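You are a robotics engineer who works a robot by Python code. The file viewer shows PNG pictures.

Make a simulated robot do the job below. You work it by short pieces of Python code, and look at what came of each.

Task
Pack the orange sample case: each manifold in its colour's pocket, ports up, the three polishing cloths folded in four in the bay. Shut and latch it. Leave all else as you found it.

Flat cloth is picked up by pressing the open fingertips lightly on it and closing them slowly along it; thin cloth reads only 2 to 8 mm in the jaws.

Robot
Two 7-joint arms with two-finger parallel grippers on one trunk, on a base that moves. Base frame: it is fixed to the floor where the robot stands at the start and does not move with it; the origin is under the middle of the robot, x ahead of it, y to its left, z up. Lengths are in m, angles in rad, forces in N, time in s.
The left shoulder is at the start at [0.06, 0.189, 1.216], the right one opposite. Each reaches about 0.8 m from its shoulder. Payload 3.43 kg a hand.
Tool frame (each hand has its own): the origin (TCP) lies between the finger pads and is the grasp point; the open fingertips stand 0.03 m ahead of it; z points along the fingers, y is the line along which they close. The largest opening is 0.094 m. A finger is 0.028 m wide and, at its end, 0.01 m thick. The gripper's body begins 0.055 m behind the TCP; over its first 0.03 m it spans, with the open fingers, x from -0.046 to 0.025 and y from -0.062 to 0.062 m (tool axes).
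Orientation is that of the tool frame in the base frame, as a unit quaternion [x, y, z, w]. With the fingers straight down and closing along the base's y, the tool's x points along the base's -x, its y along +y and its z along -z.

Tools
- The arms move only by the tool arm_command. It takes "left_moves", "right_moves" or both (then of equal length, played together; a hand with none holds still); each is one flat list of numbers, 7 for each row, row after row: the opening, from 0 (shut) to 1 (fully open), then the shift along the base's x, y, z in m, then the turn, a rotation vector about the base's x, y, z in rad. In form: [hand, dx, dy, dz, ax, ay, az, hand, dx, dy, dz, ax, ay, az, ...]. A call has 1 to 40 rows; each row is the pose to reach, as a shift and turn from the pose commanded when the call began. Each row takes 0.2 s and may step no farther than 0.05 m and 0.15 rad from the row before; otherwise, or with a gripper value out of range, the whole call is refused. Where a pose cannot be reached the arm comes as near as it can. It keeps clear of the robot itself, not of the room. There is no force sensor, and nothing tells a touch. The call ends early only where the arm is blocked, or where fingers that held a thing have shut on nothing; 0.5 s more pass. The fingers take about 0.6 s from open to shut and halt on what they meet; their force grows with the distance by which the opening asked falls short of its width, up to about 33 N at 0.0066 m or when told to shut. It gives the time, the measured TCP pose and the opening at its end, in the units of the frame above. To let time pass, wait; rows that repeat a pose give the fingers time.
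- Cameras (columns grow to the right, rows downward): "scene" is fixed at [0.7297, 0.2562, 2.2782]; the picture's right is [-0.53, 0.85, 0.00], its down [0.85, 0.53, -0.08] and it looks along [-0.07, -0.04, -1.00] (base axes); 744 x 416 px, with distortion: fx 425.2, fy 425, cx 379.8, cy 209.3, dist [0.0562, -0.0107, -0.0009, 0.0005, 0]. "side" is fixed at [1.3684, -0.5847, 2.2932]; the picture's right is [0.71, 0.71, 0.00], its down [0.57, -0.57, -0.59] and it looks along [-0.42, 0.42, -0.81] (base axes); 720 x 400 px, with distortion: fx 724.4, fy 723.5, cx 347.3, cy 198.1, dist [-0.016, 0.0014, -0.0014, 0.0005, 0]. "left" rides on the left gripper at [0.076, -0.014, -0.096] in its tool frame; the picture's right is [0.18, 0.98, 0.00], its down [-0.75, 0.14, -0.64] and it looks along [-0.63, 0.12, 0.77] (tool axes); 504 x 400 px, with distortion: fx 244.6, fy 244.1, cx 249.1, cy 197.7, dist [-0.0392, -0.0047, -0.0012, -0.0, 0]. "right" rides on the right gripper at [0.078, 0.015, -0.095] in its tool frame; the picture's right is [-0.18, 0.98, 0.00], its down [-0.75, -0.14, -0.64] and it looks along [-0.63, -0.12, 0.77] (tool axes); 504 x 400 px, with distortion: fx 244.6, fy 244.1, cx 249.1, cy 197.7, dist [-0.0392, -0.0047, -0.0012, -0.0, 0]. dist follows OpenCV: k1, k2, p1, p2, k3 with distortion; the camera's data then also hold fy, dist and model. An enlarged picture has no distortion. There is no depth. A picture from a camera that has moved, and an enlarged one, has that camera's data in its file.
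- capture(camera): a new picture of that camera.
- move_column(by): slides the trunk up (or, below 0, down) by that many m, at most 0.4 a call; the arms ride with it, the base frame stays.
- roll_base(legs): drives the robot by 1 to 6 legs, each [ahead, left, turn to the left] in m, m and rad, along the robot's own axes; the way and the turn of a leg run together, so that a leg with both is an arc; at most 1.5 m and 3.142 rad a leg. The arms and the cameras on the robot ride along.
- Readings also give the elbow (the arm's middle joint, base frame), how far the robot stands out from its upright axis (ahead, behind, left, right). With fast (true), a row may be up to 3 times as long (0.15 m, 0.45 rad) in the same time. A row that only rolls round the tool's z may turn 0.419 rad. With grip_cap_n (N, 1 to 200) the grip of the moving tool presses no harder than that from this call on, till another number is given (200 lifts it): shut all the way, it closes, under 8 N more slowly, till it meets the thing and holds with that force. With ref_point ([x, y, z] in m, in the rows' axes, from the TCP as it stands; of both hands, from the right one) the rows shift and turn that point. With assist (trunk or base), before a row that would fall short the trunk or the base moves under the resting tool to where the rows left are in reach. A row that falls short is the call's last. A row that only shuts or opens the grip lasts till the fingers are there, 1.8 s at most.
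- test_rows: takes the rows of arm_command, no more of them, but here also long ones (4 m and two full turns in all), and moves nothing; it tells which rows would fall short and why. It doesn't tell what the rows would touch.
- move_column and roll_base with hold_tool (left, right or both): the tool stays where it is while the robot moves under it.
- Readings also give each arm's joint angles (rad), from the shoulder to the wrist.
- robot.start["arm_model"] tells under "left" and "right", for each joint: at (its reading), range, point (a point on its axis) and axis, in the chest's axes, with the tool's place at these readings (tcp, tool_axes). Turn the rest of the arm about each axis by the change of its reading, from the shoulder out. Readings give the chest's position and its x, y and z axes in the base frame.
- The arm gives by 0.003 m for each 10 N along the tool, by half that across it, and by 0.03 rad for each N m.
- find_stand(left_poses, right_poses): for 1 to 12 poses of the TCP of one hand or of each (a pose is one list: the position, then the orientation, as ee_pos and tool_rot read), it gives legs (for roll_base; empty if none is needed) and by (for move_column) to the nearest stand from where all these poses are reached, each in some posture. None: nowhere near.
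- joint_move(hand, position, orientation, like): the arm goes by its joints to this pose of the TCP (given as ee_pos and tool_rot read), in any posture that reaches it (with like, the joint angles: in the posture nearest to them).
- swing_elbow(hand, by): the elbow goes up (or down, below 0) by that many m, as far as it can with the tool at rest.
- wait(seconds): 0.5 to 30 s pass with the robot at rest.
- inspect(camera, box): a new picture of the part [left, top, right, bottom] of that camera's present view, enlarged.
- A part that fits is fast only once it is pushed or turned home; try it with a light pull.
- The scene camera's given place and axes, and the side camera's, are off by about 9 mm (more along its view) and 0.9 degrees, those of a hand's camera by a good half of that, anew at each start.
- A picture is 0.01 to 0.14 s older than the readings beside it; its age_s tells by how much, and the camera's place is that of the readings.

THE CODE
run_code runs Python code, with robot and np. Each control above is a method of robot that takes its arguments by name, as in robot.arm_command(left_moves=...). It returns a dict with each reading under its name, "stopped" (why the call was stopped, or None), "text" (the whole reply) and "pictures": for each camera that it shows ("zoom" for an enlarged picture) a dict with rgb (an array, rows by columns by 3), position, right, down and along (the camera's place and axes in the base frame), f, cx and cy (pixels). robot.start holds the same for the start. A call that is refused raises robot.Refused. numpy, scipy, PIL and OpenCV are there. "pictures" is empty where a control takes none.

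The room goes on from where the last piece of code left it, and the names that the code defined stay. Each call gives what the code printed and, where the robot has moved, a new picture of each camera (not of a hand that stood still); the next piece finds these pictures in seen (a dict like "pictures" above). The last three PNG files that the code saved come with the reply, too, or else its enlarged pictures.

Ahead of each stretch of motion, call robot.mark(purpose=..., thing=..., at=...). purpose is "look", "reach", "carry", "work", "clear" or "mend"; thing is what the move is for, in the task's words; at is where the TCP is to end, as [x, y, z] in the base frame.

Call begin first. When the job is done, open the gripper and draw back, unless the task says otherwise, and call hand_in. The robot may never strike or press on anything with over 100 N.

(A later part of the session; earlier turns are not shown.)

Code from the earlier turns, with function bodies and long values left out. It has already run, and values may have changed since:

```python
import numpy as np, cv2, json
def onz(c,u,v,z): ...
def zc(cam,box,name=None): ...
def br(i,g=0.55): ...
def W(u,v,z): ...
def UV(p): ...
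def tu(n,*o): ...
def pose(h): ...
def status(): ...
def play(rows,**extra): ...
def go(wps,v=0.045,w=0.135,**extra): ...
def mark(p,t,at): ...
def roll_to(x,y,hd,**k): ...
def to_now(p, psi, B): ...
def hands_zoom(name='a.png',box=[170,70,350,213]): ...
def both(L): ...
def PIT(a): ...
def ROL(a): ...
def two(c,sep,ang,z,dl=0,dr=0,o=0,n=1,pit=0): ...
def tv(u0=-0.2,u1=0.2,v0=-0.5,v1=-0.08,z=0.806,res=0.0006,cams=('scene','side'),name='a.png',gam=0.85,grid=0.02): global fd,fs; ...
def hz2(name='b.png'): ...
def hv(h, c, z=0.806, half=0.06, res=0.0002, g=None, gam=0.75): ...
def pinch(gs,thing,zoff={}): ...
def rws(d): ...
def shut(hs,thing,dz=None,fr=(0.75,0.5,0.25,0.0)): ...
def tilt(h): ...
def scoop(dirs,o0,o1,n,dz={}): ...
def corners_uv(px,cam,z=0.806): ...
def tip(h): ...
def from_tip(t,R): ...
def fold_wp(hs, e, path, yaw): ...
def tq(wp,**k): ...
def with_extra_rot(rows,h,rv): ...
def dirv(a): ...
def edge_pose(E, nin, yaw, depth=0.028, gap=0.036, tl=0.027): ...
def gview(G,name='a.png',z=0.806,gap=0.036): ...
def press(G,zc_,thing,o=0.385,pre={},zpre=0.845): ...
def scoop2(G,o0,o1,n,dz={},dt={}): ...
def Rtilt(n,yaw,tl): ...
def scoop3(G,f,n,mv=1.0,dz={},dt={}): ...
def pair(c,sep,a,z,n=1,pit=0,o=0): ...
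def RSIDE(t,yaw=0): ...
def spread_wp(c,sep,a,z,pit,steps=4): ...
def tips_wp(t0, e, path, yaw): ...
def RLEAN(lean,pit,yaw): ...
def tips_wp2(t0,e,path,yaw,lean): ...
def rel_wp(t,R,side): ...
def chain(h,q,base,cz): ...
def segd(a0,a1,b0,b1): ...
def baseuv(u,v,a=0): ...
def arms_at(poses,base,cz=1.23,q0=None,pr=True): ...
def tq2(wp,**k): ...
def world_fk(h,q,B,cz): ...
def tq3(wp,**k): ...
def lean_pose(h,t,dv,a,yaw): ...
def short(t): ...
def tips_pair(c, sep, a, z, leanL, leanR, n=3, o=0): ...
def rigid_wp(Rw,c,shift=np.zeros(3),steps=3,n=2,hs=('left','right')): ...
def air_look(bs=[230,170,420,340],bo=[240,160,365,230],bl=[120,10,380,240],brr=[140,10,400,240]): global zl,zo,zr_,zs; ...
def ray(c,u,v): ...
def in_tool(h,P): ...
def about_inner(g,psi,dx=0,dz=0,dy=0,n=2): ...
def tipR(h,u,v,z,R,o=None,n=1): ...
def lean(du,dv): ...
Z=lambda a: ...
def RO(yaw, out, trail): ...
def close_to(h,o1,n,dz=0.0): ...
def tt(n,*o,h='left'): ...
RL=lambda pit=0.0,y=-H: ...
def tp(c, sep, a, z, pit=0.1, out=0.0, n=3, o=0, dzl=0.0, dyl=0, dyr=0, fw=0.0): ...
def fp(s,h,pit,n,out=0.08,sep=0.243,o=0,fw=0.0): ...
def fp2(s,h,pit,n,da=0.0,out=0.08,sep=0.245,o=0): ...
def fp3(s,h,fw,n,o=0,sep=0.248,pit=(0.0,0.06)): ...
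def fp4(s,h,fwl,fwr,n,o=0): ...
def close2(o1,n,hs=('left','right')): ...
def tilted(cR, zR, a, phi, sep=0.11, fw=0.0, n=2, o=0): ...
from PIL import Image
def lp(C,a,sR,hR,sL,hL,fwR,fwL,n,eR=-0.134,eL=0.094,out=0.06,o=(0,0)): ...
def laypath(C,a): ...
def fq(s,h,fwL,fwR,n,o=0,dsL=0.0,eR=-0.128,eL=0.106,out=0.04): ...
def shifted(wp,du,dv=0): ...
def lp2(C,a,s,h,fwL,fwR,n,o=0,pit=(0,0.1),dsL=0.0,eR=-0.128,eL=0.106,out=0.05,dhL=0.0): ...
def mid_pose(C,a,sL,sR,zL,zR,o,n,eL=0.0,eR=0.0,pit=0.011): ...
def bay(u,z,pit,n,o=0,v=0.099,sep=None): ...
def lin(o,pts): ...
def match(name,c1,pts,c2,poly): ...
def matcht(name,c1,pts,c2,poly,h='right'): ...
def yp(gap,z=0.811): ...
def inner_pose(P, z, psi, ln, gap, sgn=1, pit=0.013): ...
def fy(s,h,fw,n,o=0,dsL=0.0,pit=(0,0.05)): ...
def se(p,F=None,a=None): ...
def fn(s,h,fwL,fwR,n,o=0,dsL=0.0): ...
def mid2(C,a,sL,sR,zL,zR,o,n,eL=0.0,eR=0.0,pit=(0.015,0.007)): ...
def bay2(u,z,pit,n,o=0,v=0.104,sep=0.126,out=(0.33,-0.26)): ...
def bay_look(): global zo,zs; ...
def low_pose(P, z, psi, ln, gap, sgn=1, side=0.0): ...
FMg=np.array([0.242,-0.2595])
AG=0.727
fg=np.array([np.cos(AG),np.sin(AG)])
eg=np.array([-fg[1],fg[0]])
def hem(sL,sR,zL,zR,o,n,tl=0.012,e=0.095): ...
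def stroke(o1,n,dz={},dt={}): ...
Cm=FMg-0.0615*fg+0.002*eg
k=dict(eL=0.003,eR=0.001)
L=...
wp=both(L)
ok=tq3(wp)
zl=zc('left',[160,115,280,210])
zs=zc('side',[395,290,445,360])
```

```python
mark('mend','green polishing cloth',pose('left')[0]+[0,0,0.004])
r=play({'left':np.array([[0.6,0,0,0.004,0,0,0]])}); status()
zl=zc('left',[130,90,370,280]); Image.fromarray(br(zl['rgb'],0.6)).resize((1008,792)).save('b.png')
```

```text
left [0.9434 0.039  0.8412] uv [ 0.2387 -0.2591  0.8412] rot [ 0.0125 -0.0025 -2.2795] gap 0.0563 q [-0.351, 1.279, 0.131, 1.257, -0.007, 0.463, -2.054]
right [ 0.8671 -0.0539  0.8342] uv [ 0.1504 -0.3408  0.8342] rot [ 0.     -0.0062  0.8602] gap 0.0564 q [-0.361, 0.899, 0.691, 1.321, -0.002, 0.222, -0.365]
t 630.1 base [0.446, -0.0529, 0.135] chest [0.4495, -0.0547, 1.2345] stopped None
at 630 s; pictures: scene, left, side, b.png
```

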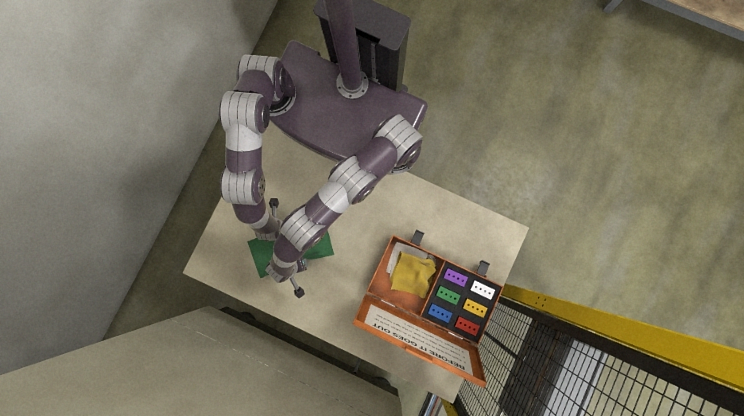

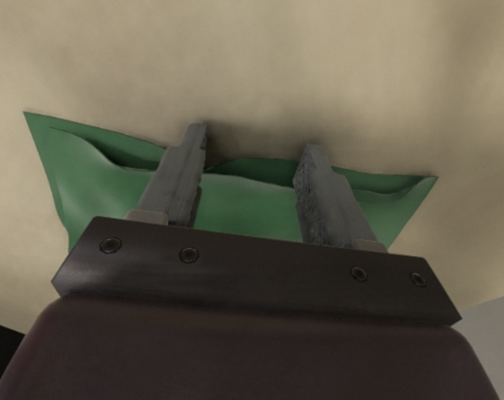

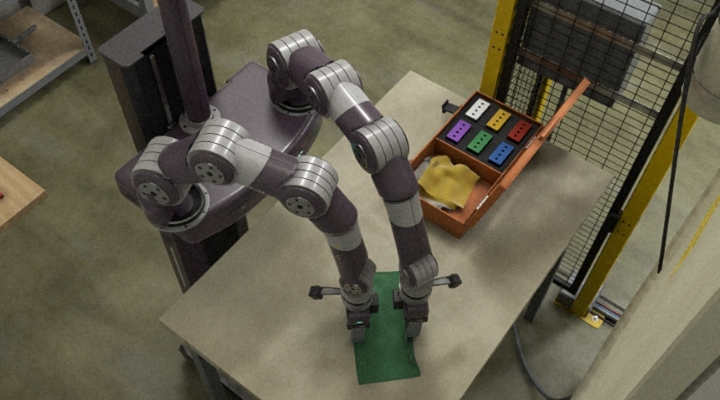

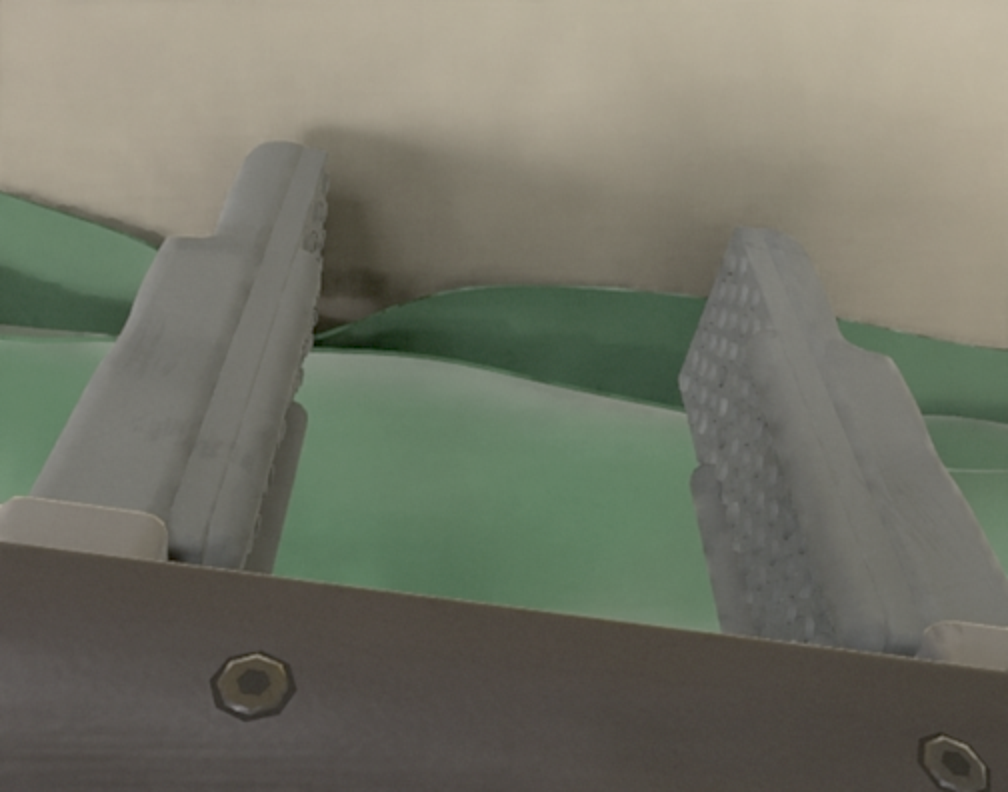

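```python
d=dirv(AG)
mark('mend','green polishing cloth',pose('left')[0]+0.017*d)
r=play({'left':np.array([[0.6,*(d[:2]*0.009),-0.001,0,0,0],[0.6,*(d[:2]*0.017),-0.001,0,0,0]])}); status()
zl=zc('left',[130,90,370,280]); Image.fromarray(br(zl['rgb'],0.6)).resize((1008,792)).save('b.png')
a=hv('left',tuple(FMg-0.01*fg),half=0.075,res=0.00025);Image.fromarray(a).save('a.png')
```

```text
left [0.9549 0.0519 0.8401] uv [ 0.2518 -0.2479  0.8401] rot [ 0.0125 -0.0025 -2.2795] gap 0.0563 q [-0.319, 1.309, 0.113, 1.211, -0.005, 0.497, -2.089]
right [ 0.8671 -0.0538  0.8342] uv [ 0.1504 -0.3407  0.8342] rot [ 0.     -0.0062  0.8602] gap 0.0564 q [-0.361, 0.899, 0.691, 1.321, -0.002, 0.222, -0.363]
t 630.9 base [0.446, -0.0529, 0.135] chest [0.4495, -0.0546, 1.2345] stopped None
at 631 s; pictures: scene, left, side, b.png, a.png
```

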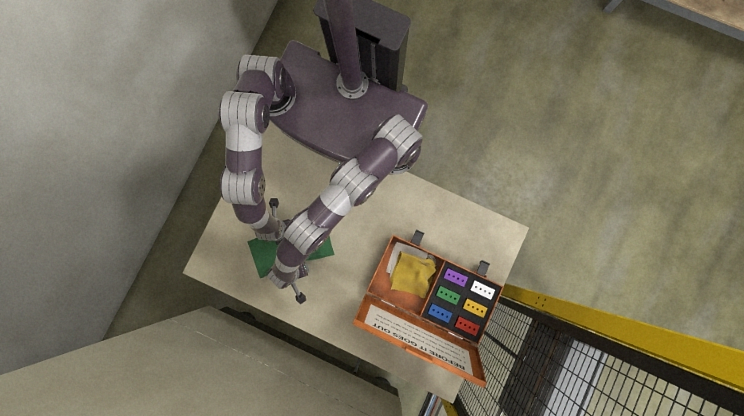

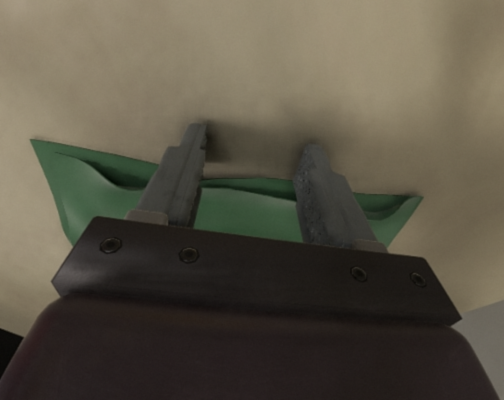

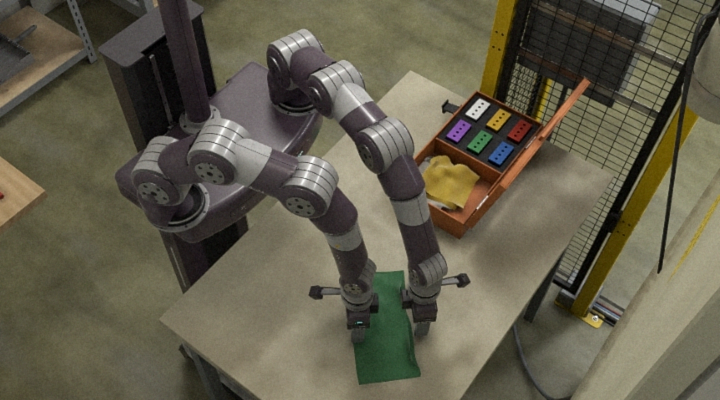

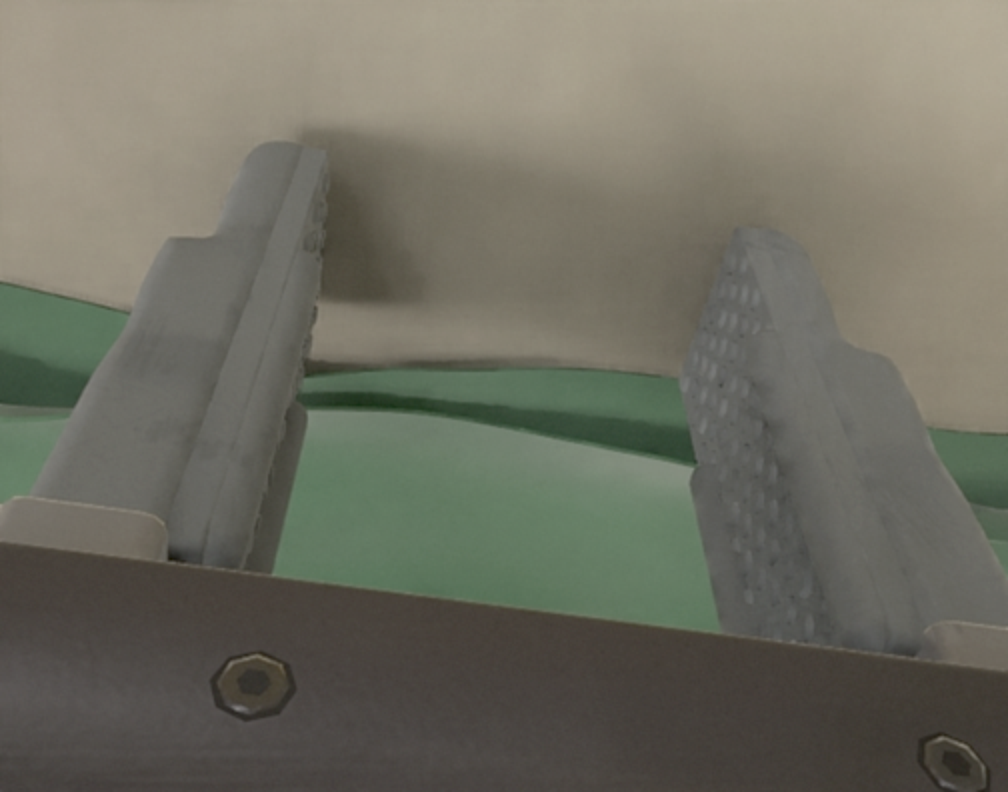

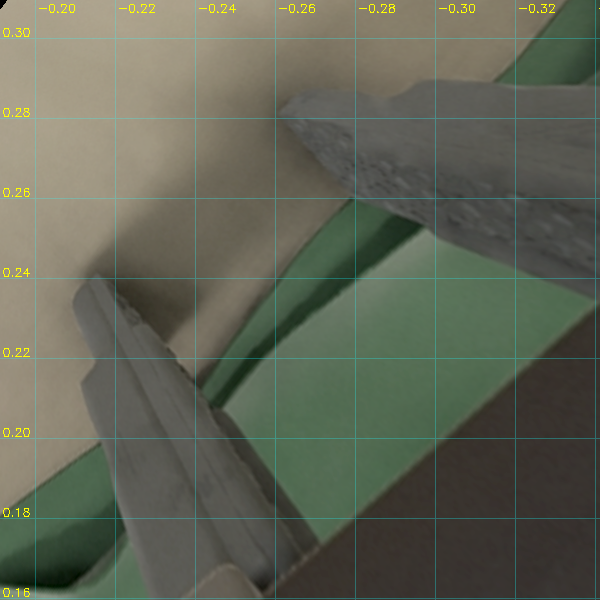

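```python
k=dict(eL=0.003,eR=0.001)
L=[mid2(FMg,AG,0.011,-0.123,0.8455,0.832,0.6,1,**k),mid2(FMg,AG,0.0045,-0.123,0.8445,0.832,0.6,1,**k),mid2(FMg,AG,0.004,-0.123,0.838,0.832,0.6,2,**k),mid2(FMg,AG,-0.003,-0.123,0.8372,0.832,0.6,2,**k)]
wp={'left':[a for a,b in L]}; ok=tq3(wp); print(ok)
if ok[0]:
    mark('reach','green polishing cloth',wp['left'][-1][0]); r=go(wp); status()
    zl=zc('left',[130,90,370,280]); Image.fromarray(br(zl['rgb'],0.6)).resize((1008,792)).save('b.png')
    a=hv('left',tuple(FMg-0.01*fg),half=0.075,res=0.00025);Image.fromarray(a).save('a.png')
```

```text
(True, 'every row is in reach', 6)
left [0.9424 0.0387 0.8373] uv [ 0.2376 -0.2593  0.8373] rot [ 0.0125 -0.0025 -2.2795] gap 0.0563 q [-0.353, 1.286, 0.136, 1.248, -0.007, 0.459, -2.053]
right [ 0.8671 -0.0538  0.8342] uv [ 0.1504 -0.3407  0.8342] rot [ 0.     -0.0062  0.8602] gap 0.0564 q [-0.361, 0.899, 0.691, 1.321, -0.002, 0.222, -0.363]
t 632.5 base [0.446, -0.0529, 0.135] chest [0.4495, -0.0546, 1.2346] stopped None
at 632 s; pictures: scene, left, side, b.png, a.png
```

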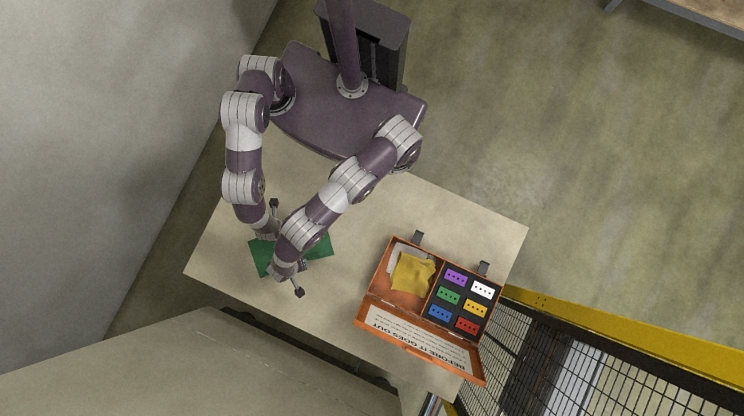

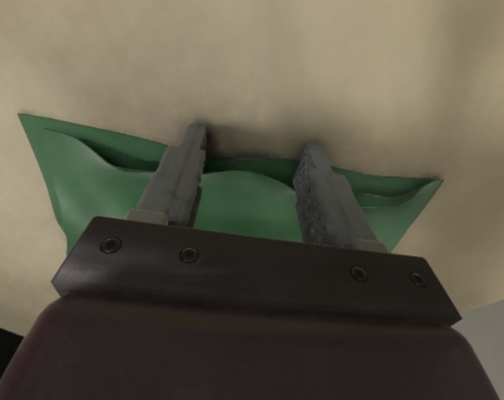

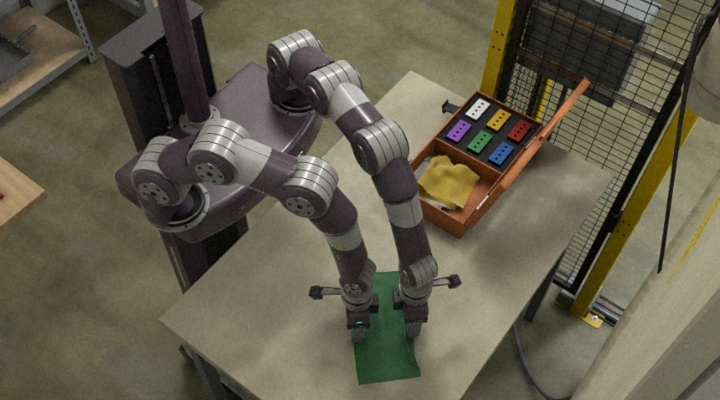

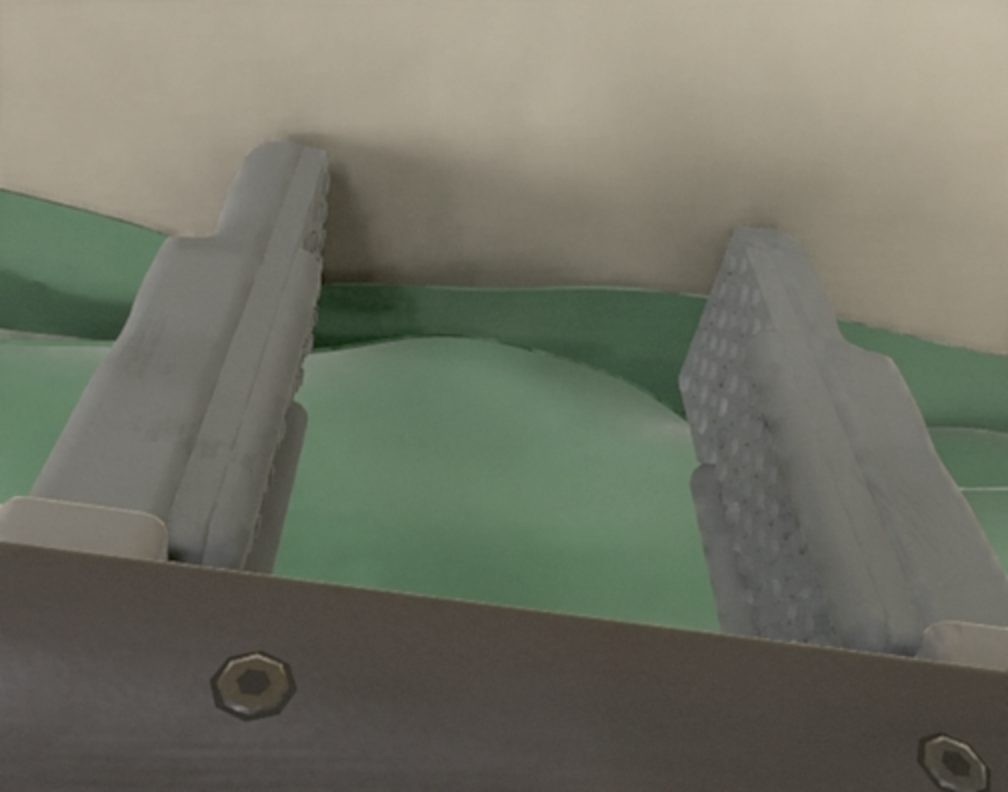

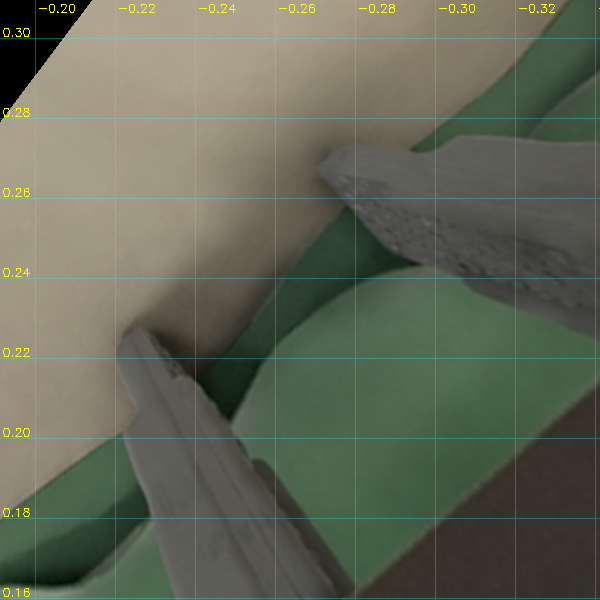

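```python
mark('work','green polishing cloth',pose('left')[0]+[0,0,-0.002])
r=play({'left':np.array([[0.6,0,0,-0.0025,0,0,0],[0.6,0,0,-0.0042,0,0,0],[0.53,0,0,-0.0042,0,0,0],[0.45,0,0,-0.0042,0,0,0],[0.38,0,0,-0.0042,0,0,0]]),
        'right':np.array([[0.6,0,0,0,0,0,0],[0.6,0,0,-0.0003,0,0,0],[0.53,0,0,-0.0003,0,0,0],[0.45,0,0,-0.0003,0,0,0],[0.38,0,0,-0.0003,0,0,0]])}); status()
hands_zoom('b.png',[130,60,400,274])
tv(0.0,0.42,-0.55,-0.1,res=0.0007,name='a.png')
```

```text
left [0.943  0.0378 0.8357] uv [ 0.2381 -0.2603  0.8357] rot [ 0.015  -0.005  -2.2769] gap 0.0355 q [-0.354, 1.292, 0.136, 1.243, -0.009, 0.459, -2.049]
right [ 0.8674 -0.0539  0.8342] uv [ 0.1507 -0.3408  0.8342] rot [ 0.0041 -0.0165  0.8602] gap 0.0354 q [-0.36, 0.897, 0.695, 1.325, 0.012, 0.208, -0.379]
t 634.9 base [0.446, -0.0529, 0.135] chest [0.4493, -0.0548, 1.2346] stopped None
at 635 s; pictures: scene, right, left, side, b.png, a.png
```

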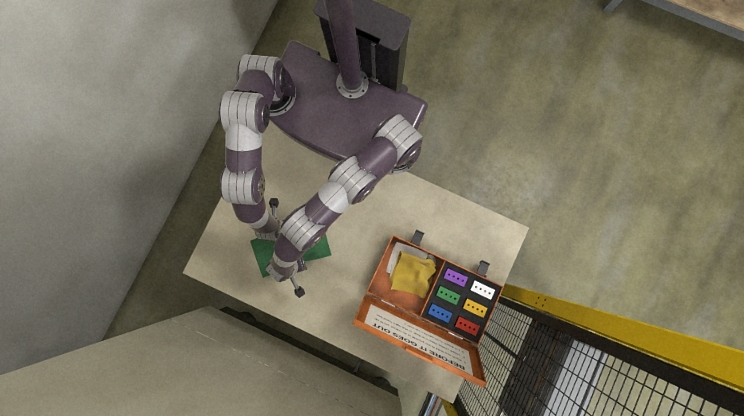

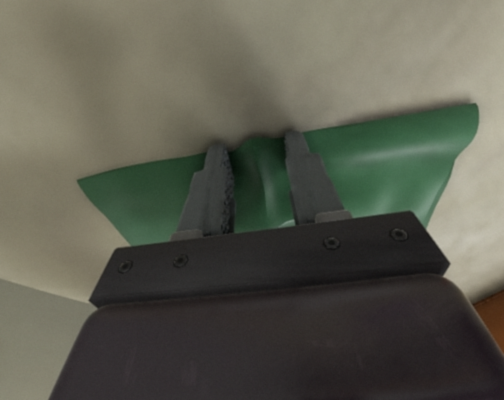

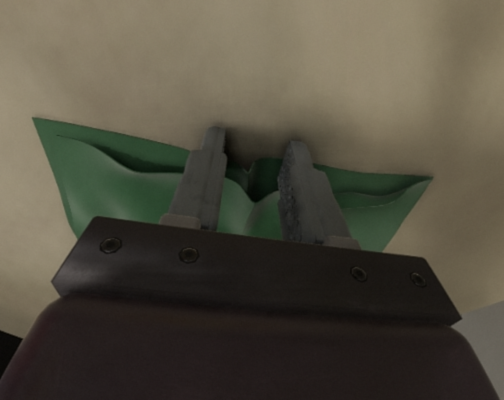

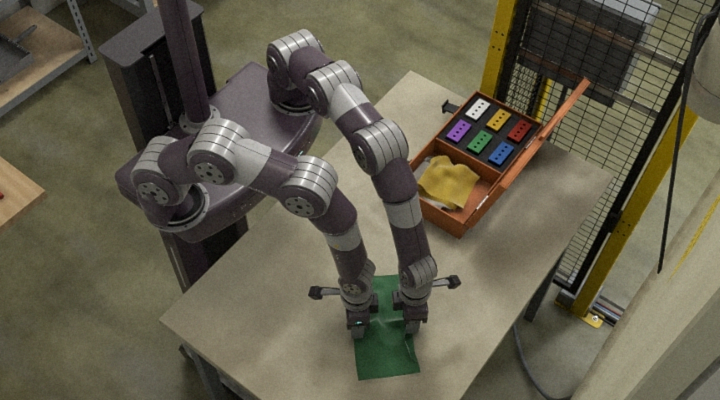

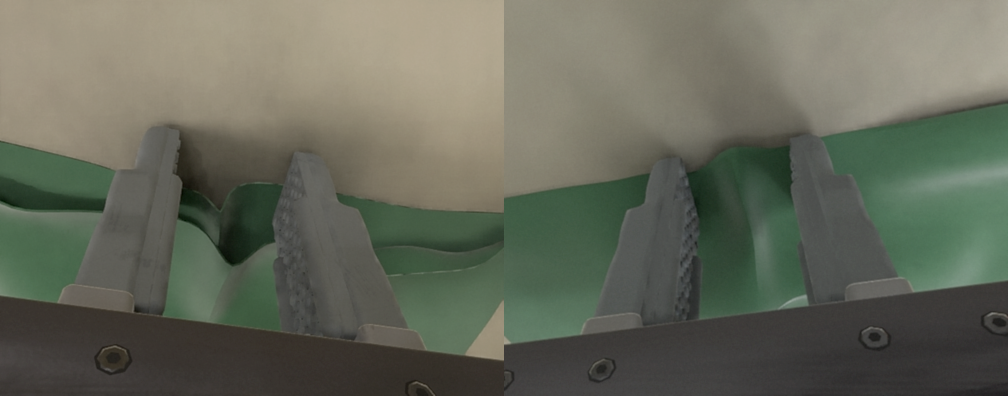

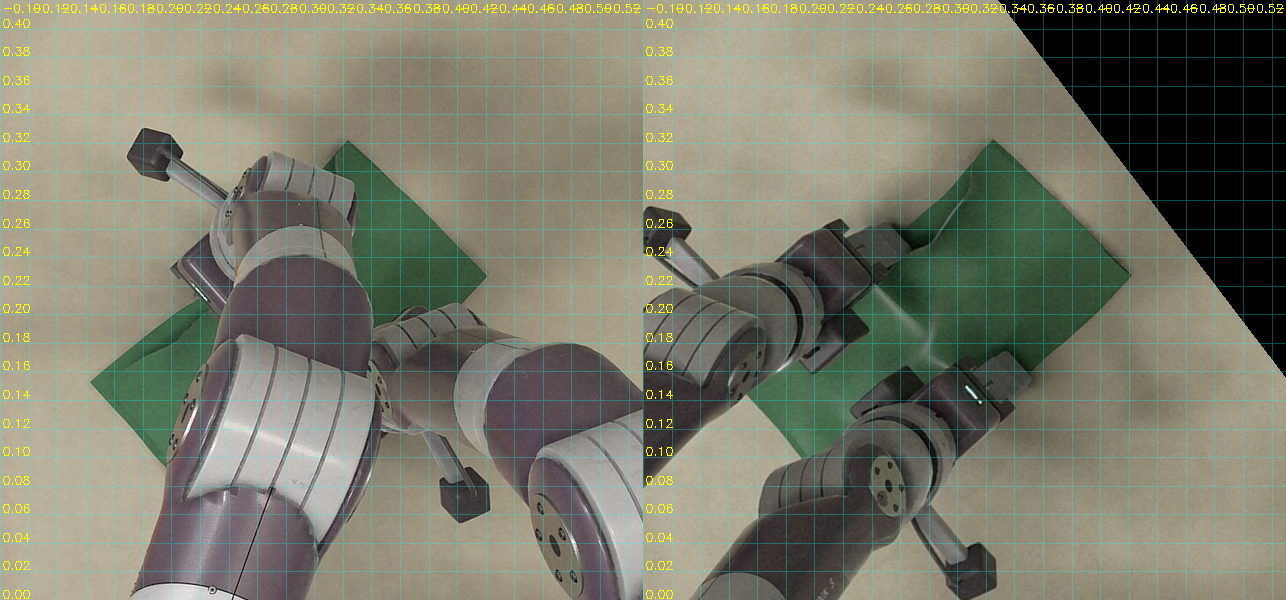

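```python
r=close2(0.15,3)
hands_zoom('b.png',[170,70,350,213])
tv(0.0,0.42,-0.55,-0.1,res=0.0007,name='a.png')
```

```text
{'left': (0.0141, 0.8357), 'right': (0.0129, 0.8342)} None
at 636 s; pictures: scene, right, left, side, b.png, a.png
```

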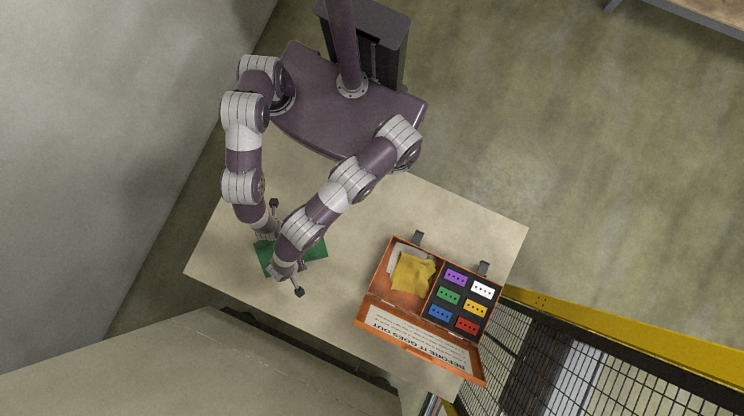

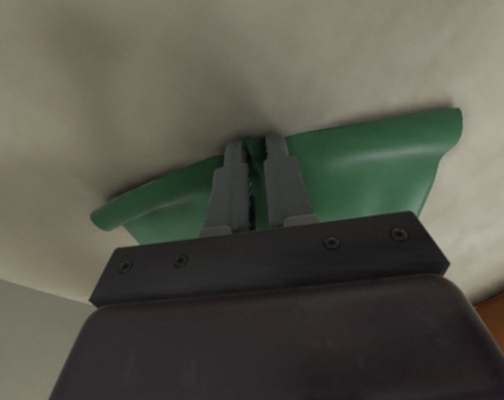

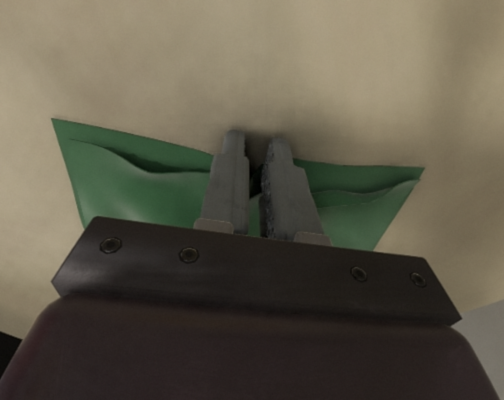

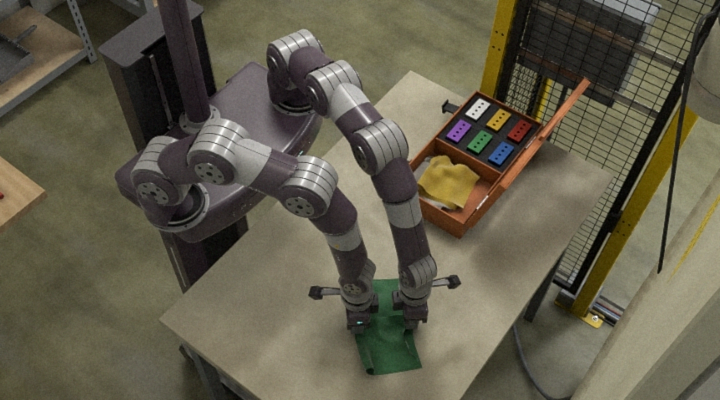

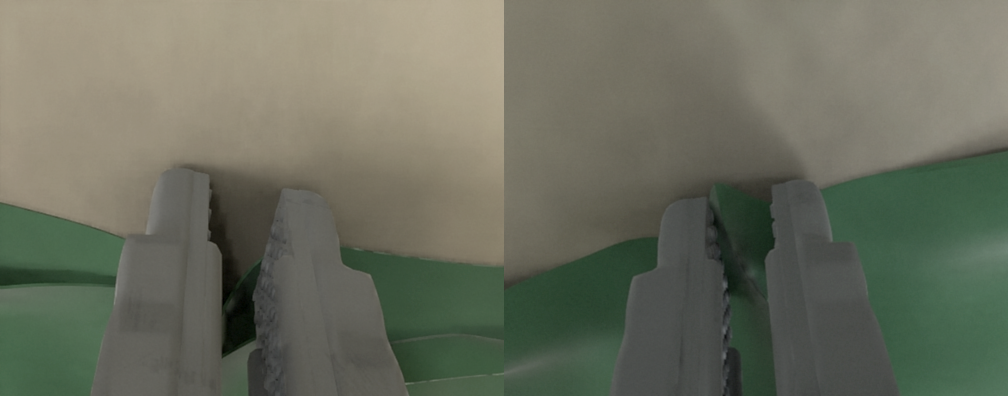

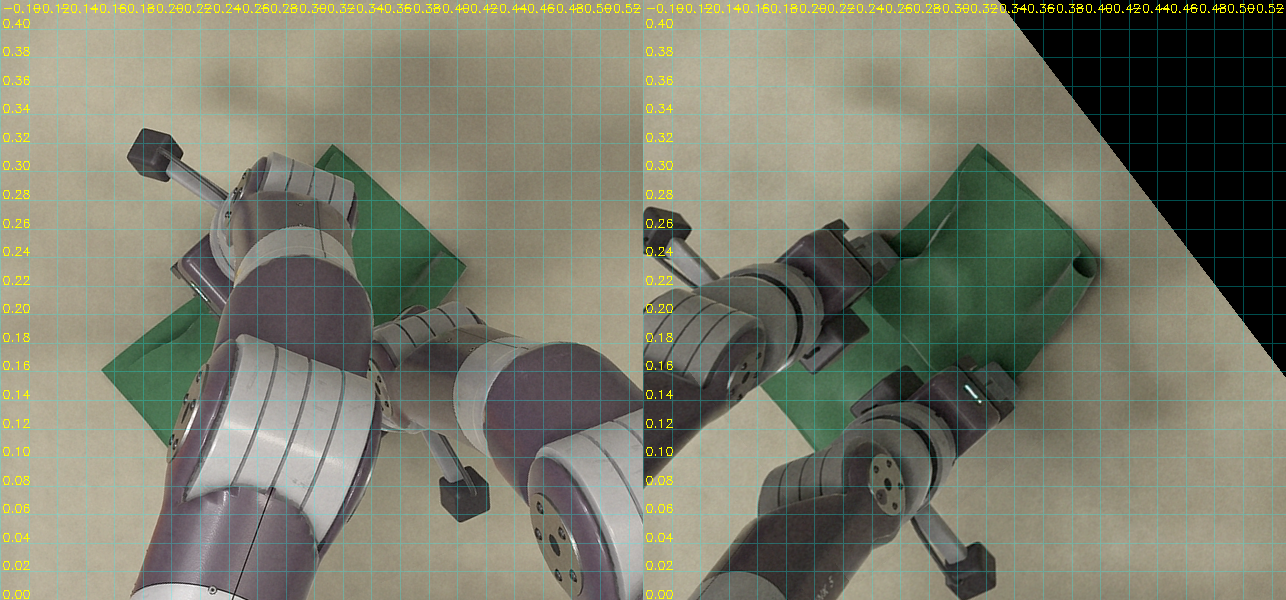

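```python
r=play({h:np.array([[0.07,0,0,0.001,0,0,0],[0,0,0,0.003,0,0,0],[0,0,0,0.003,0,0,0]]) for h in ('left','right')}); status()
hands_zoom('b.png',[170,70,350,213])
zs=zc('side',[330,270,440,390]); Image.fromarray(br(zs['rgb'],0.75)).save('a.png')
print(se(UV(tip('left')),FMg,AG),se(UV(tip('right')),FMg,AG))
```

```text
left [0.9418 0.0389 0.8362] uv [ 0.2371 -0.259   0.8362] rot [ 0.0125 -0.0075 -2.2795] gap 0.0018 q [-0.353, 1.283, 0.141, 1.253, -0.003, 0.449, -2.058]
right [ 0.8674 -0.0539  0.8348] uv [ 0.1507 -0.3408  0.8348] rot [ 0.0021 -0.0124  0.8602] gap 0.0053 q [-0.361, 0.894, 0.695, 1.33, 0.005, 0.209, -0.372]
t 637.5 base [0.446, -0.0529, 0.135] chest [0.45, -0.0545, 1.2345] stopped None
(-0.0032, 0.0034) (-0.1219, -0.0002)
at 638 s; pictures: scene, right, left, side, b.png, a.png
```

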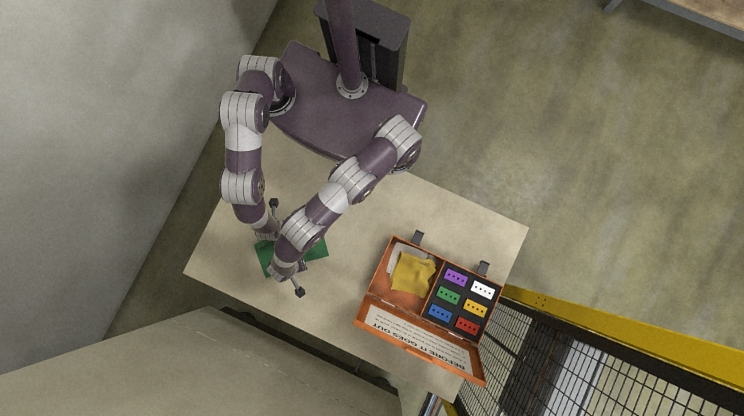

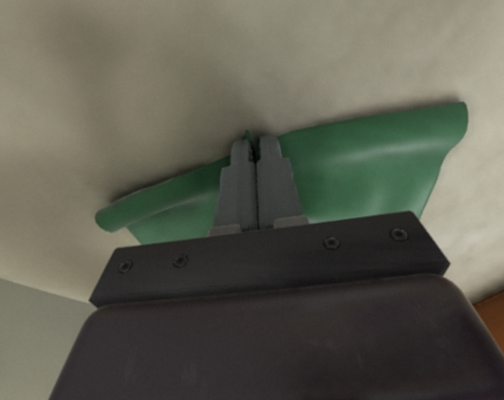

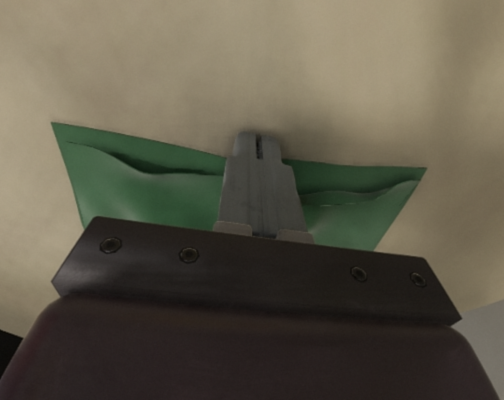

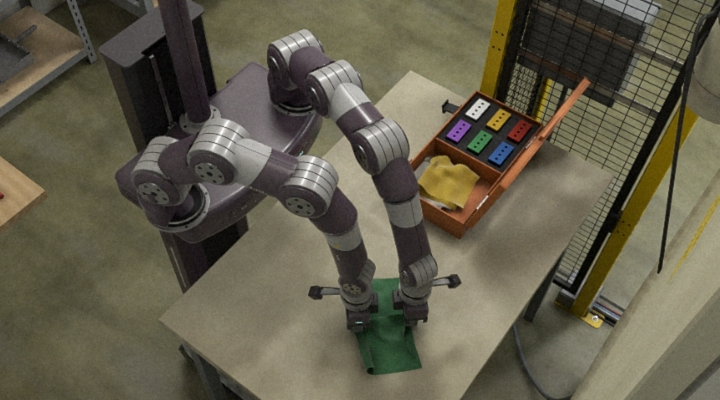

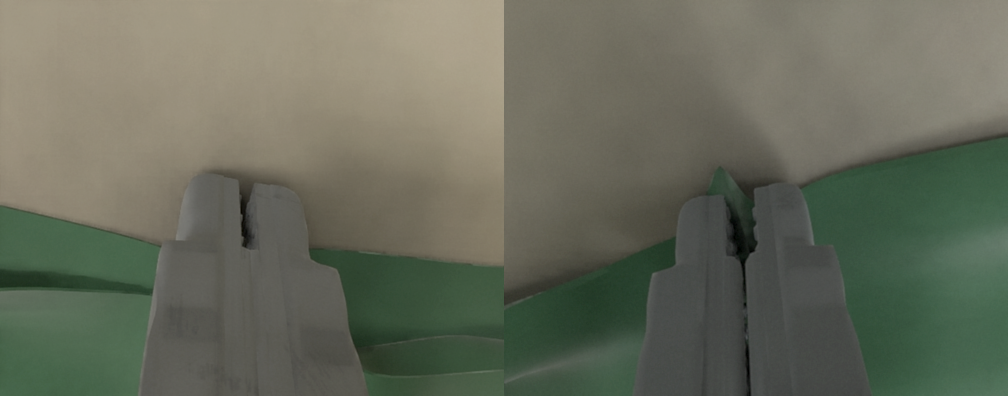

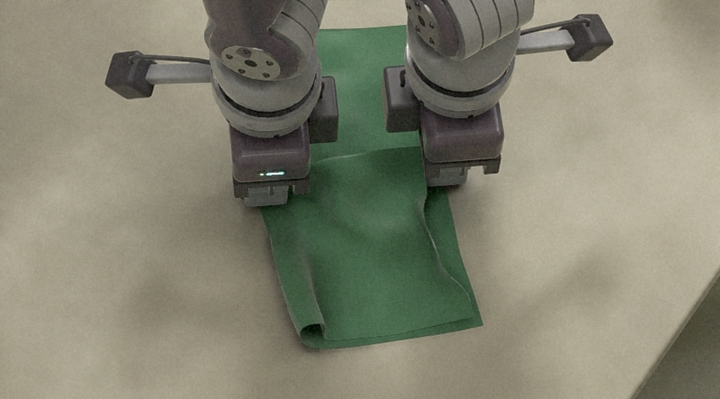

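```python
cg=(UV(tip('left'))[:2]+UV(tip('right'))[:2])/2; dd=UV(tip('left'))[:2]-UV(tip('right'))[:2]; ag=np.arctan2(-dd[0],dd[1]); print(cg,ag,np.linalg.norm(dd))
L=[tp(cg,0.1195,ag,0.83,0.015,n=2),tp(cg,0.121,ag,0.90,0.04,n=3),tp(cg+[-0.003,0.01],0.121,ag+0.12,0.965,0.07,n=3)]
wp=both(L); ok=tq3(wp); print(ok)
if ok[0]:
    mark('work','green polishing cloth',wp['left'][-1][0]); r=go(wp); status()
    hands_zoom('b.png',[120,10,400,232])
    zs=zc('side',[320,230,460,370]); Image.fromarray(br(zs['rgb'],0.75)).save('a.png')
```

```text
[ 0.1942 -0.2999] -0.8138683143468386 0.11878112819791482
(True, 'every row is in reach', 8)
left [0.93   0.0531 0.9945] uv [ 0.2273 -0.2433  0.9945] rot [ 0.0804 -0.0292 -2.1318] gap 0.0018 q [-0.339, 0.803, 0.159, 1.599, -0.052, 0.513, -1.881]
right [ 0.8652 -0.0496  0.9954] uv [ 0.1491 -0.3363  0.9954] rot [-0.0292 -0.0627  1.0173] gap 0.0019 q [-0.389, 0.414, 0.634, 1.648, -0.079, 0.387, -0.424]
t 639.6 base [0.446, -0.0529, 0.135] chest [0.4493, -0.0546, 1.2346] stopped None
at 640 s; pictures: scene, right, left, side, b.png, a.png
```

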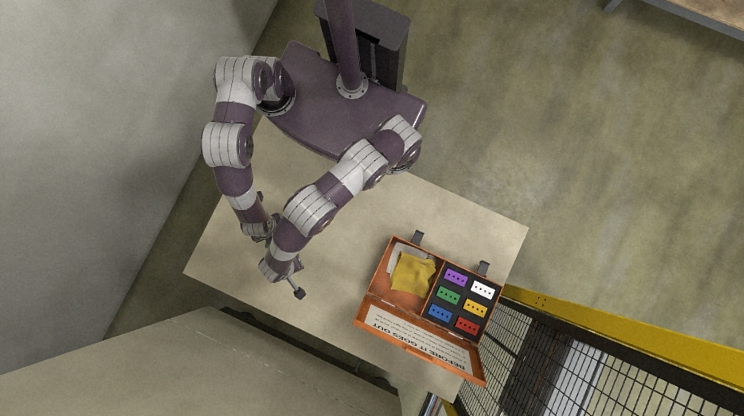

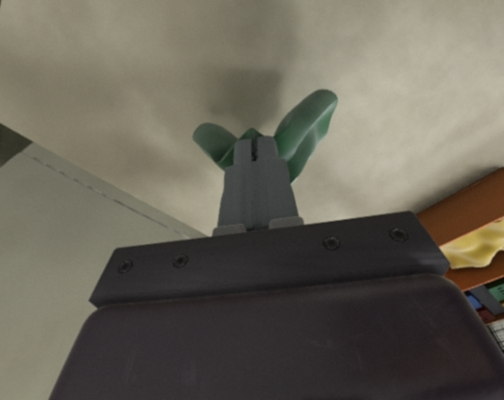

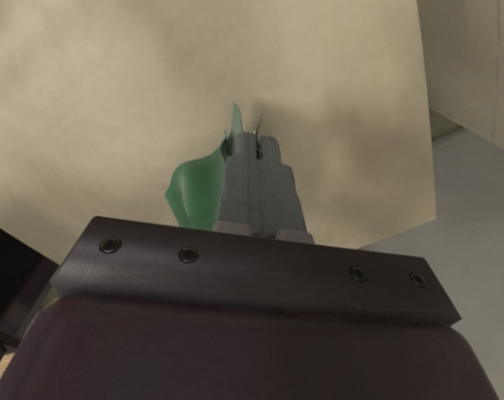

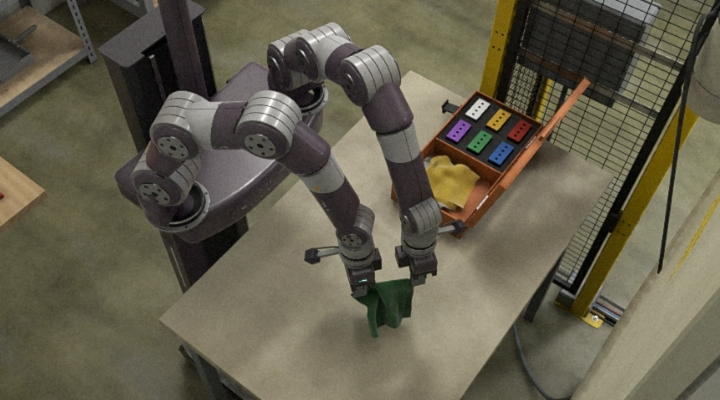

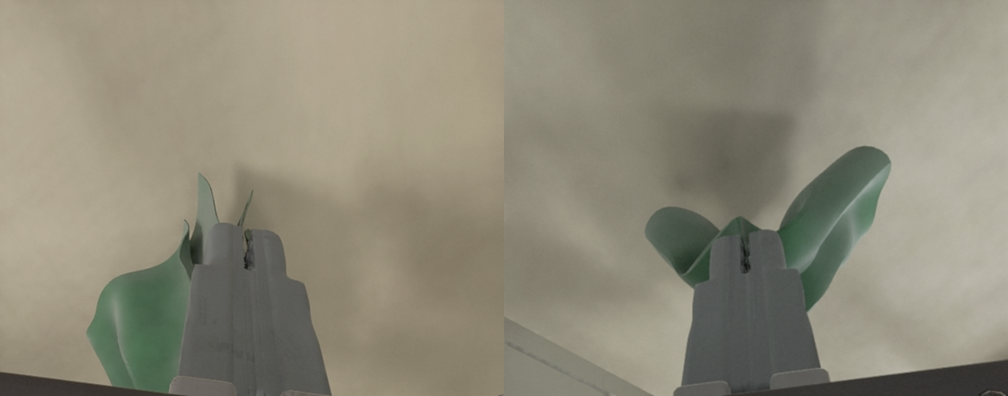

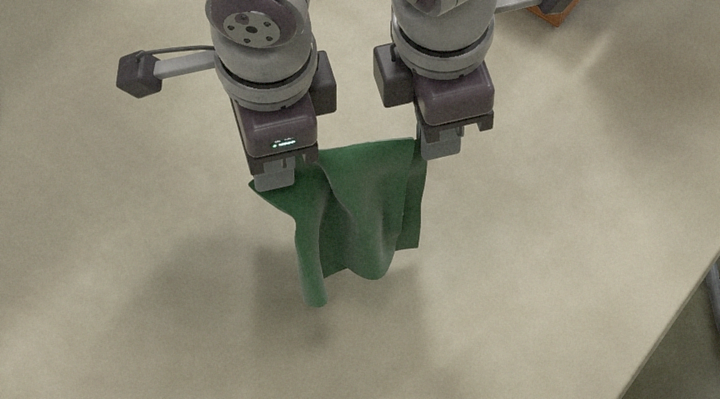

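```python
L=[tp((0.19,-0.27),0.122,-0.35,0.995,0.1,out=(-0.12,0.17),n=3),tp((0.19,-0.245),0.123,0.0,1.015,0.12,out=(-0.24,0.33),n=4)]
wp=both(L); ok=tq3(wp); print(ok)
if ok[0]:
    mark('carry','green polishing cloth',wp['left'][-1][0]); r=go(wp); status()
    hands_zoom('b.png',[120,10,400,232])
    zs=zc('side',[320,200,460,340]); Image.fromarray(br(zs['rgb'],0.75)).save('a.png')
```

```text
(True, 'every row is in reach', 7)
left [0.881  0.1138 1.0434] uv [ 0.187  -0.1765  1.0434] rot [-0.0743 -0.2842 -1.4143] gap 0.0016 q [-0.087, 0.49, 0.278, 1.888, 0.602, 0.407, -2.018]
right [ 0.8979 -0.003   1.0432] uv [ 0.1879 -0.2945  1.0432] rot [-0.3685  0.141   1.6853] gap 0.0019 q [-0.588, 0.572, 0.454, 1.41, -0.463, 0.843, -0.648]
t 643.4 base [0.446, -0.0529, 0.135] chest [0.4494, -0.0534, 1.2344] stopped None
at 644 s; pictures: scene, right, left, side, b.png, a.png
```

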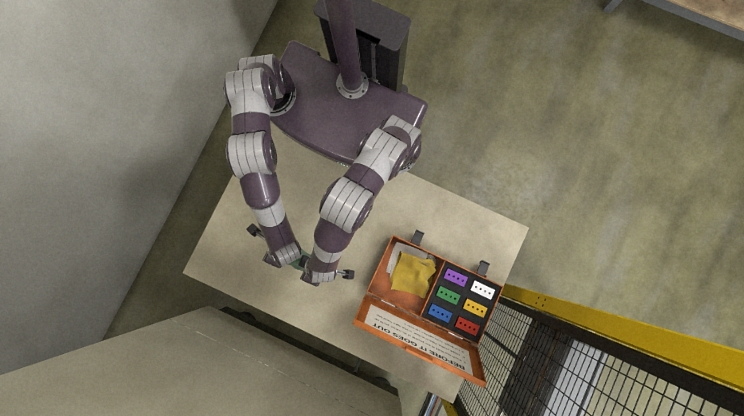

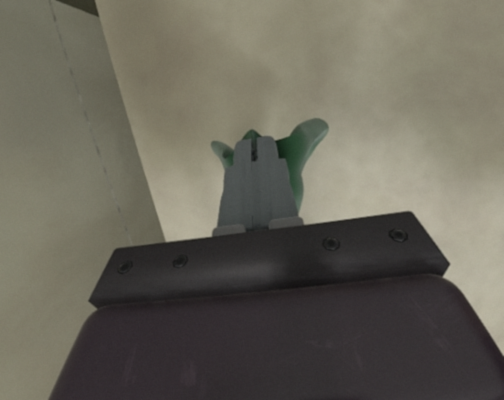

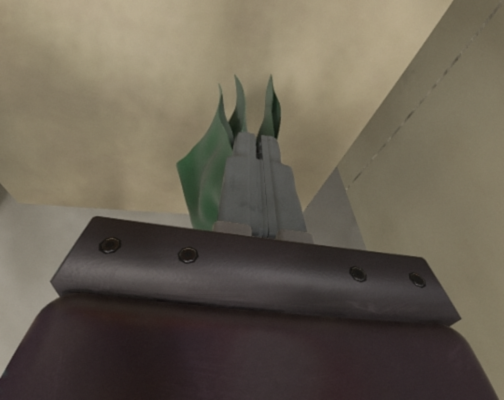

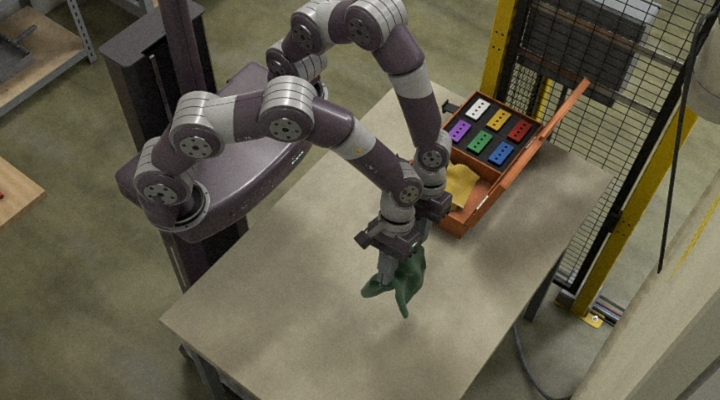

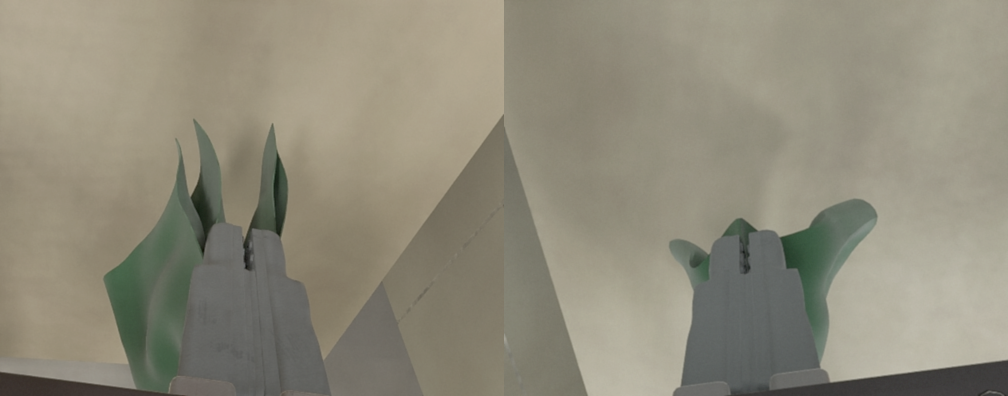

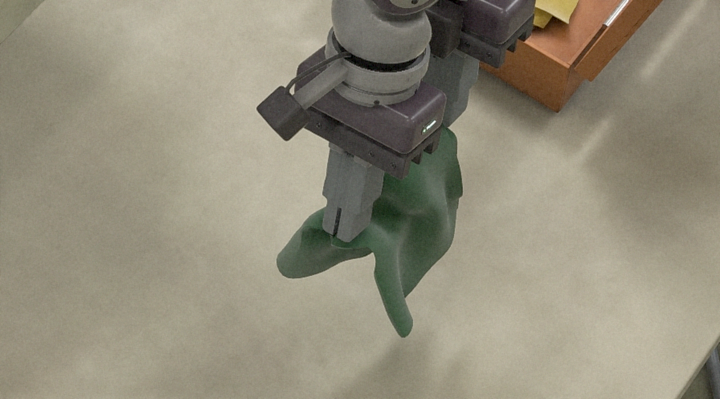

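```python
zl=zc('left',[120,10,400,232]); zr_=zc('right',[120,10,400,232])
p=tu('near fold tip',(zs,281,268),(zr_,872-504,207)); p=tu('far fold tip',(zs,404,335),(zr_,672-504,243))
print(UV(tip('left')),UV(tip('right')))
zo=zc('scene',[250,220,350,295]); Image.fromarray(br(zo['rgb'],0.75)).save('a.png')
for px in ((104,275),(178,138),(194,118),(273,123)):
    print(px,[np.round(UV(onz(zl,*px,z)),3) for z in (0.9,0.92)])
```

```text
near fold tip [ 0.1365 -0.3104  0.9004] [0.0012, 0.0012]
far fold tip [ 0.2522 -0.3105  0.9283] [0.0017, 0.0017]
[ 0.1906 -0.1837  1.0145] [ 0.1914 -0.3042  1.015 ]
(104, 275) [array([ 0.13 , -0.317,  0.9  ]), array([ 0.132, -0.296,  0.92 ])]
(178, 138) [array([ 0.171, -0.204,  0.9  ]), array([ 0.169, -0.193,  0.92 ])]
(194, 118) [array([ 0.178, -0.192,  0.9  ]), array([ 0.176, -0.181,  0.92 ])]
(273, 123) [array([ 0.219, -0.187,  0.9  ]), array([ 0.214, -0.177,  0.92 ])]
at 645 s; pictures: a.png
```

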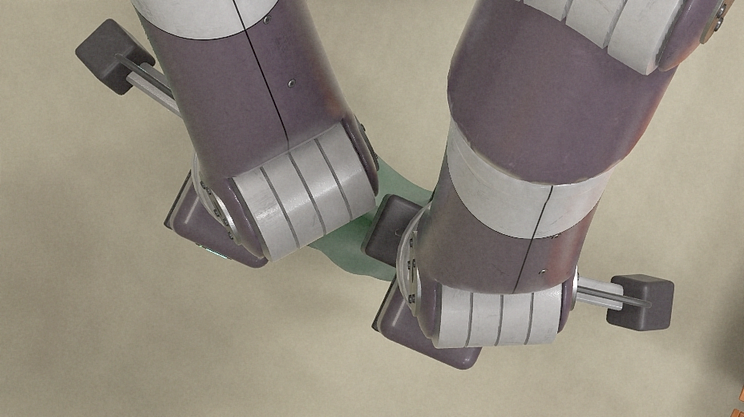

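```python
mark('carry','green polishing cloth',W(0.035,0.13,1.043))
r=roll_to(*baseuv(-0.42,0.03,0)); status()
print(UV(tip('left')),UV(tip('right')))
bay_look()
```

```text
[-0.15361983369628146, 0.31236601020452215, 0.0015000000000000013] None
left [0.6871 0.4003 1.0438] uv [0.0339 0.1337 1.0438] rot [-0.0743 -0.2842 -1.4143] gap 0.0016 q [-0.086, 0.49, 0.276, 1.888, 0.6, 0.407, -2.016]
right [0.7035 0.2832 1.0439] uv [0.0342 0.0155 1.0439] rot [-0.3708  0.1388  1.688 ] gap 0.0019 q [-0.59, 0.569, 0.456, 1.414, -0.464, 0.84, -0.648]
t 647.7 base [0.2536, 0.2302, 0.135] chest [0.2551, 0.2328, 1.2345] stopped None
[0.0375 0.1266 1.0149] [0.0378 0.0058 1.0157]
at 648 s; pictures: scene, right, left, side, b.png, a.png
```

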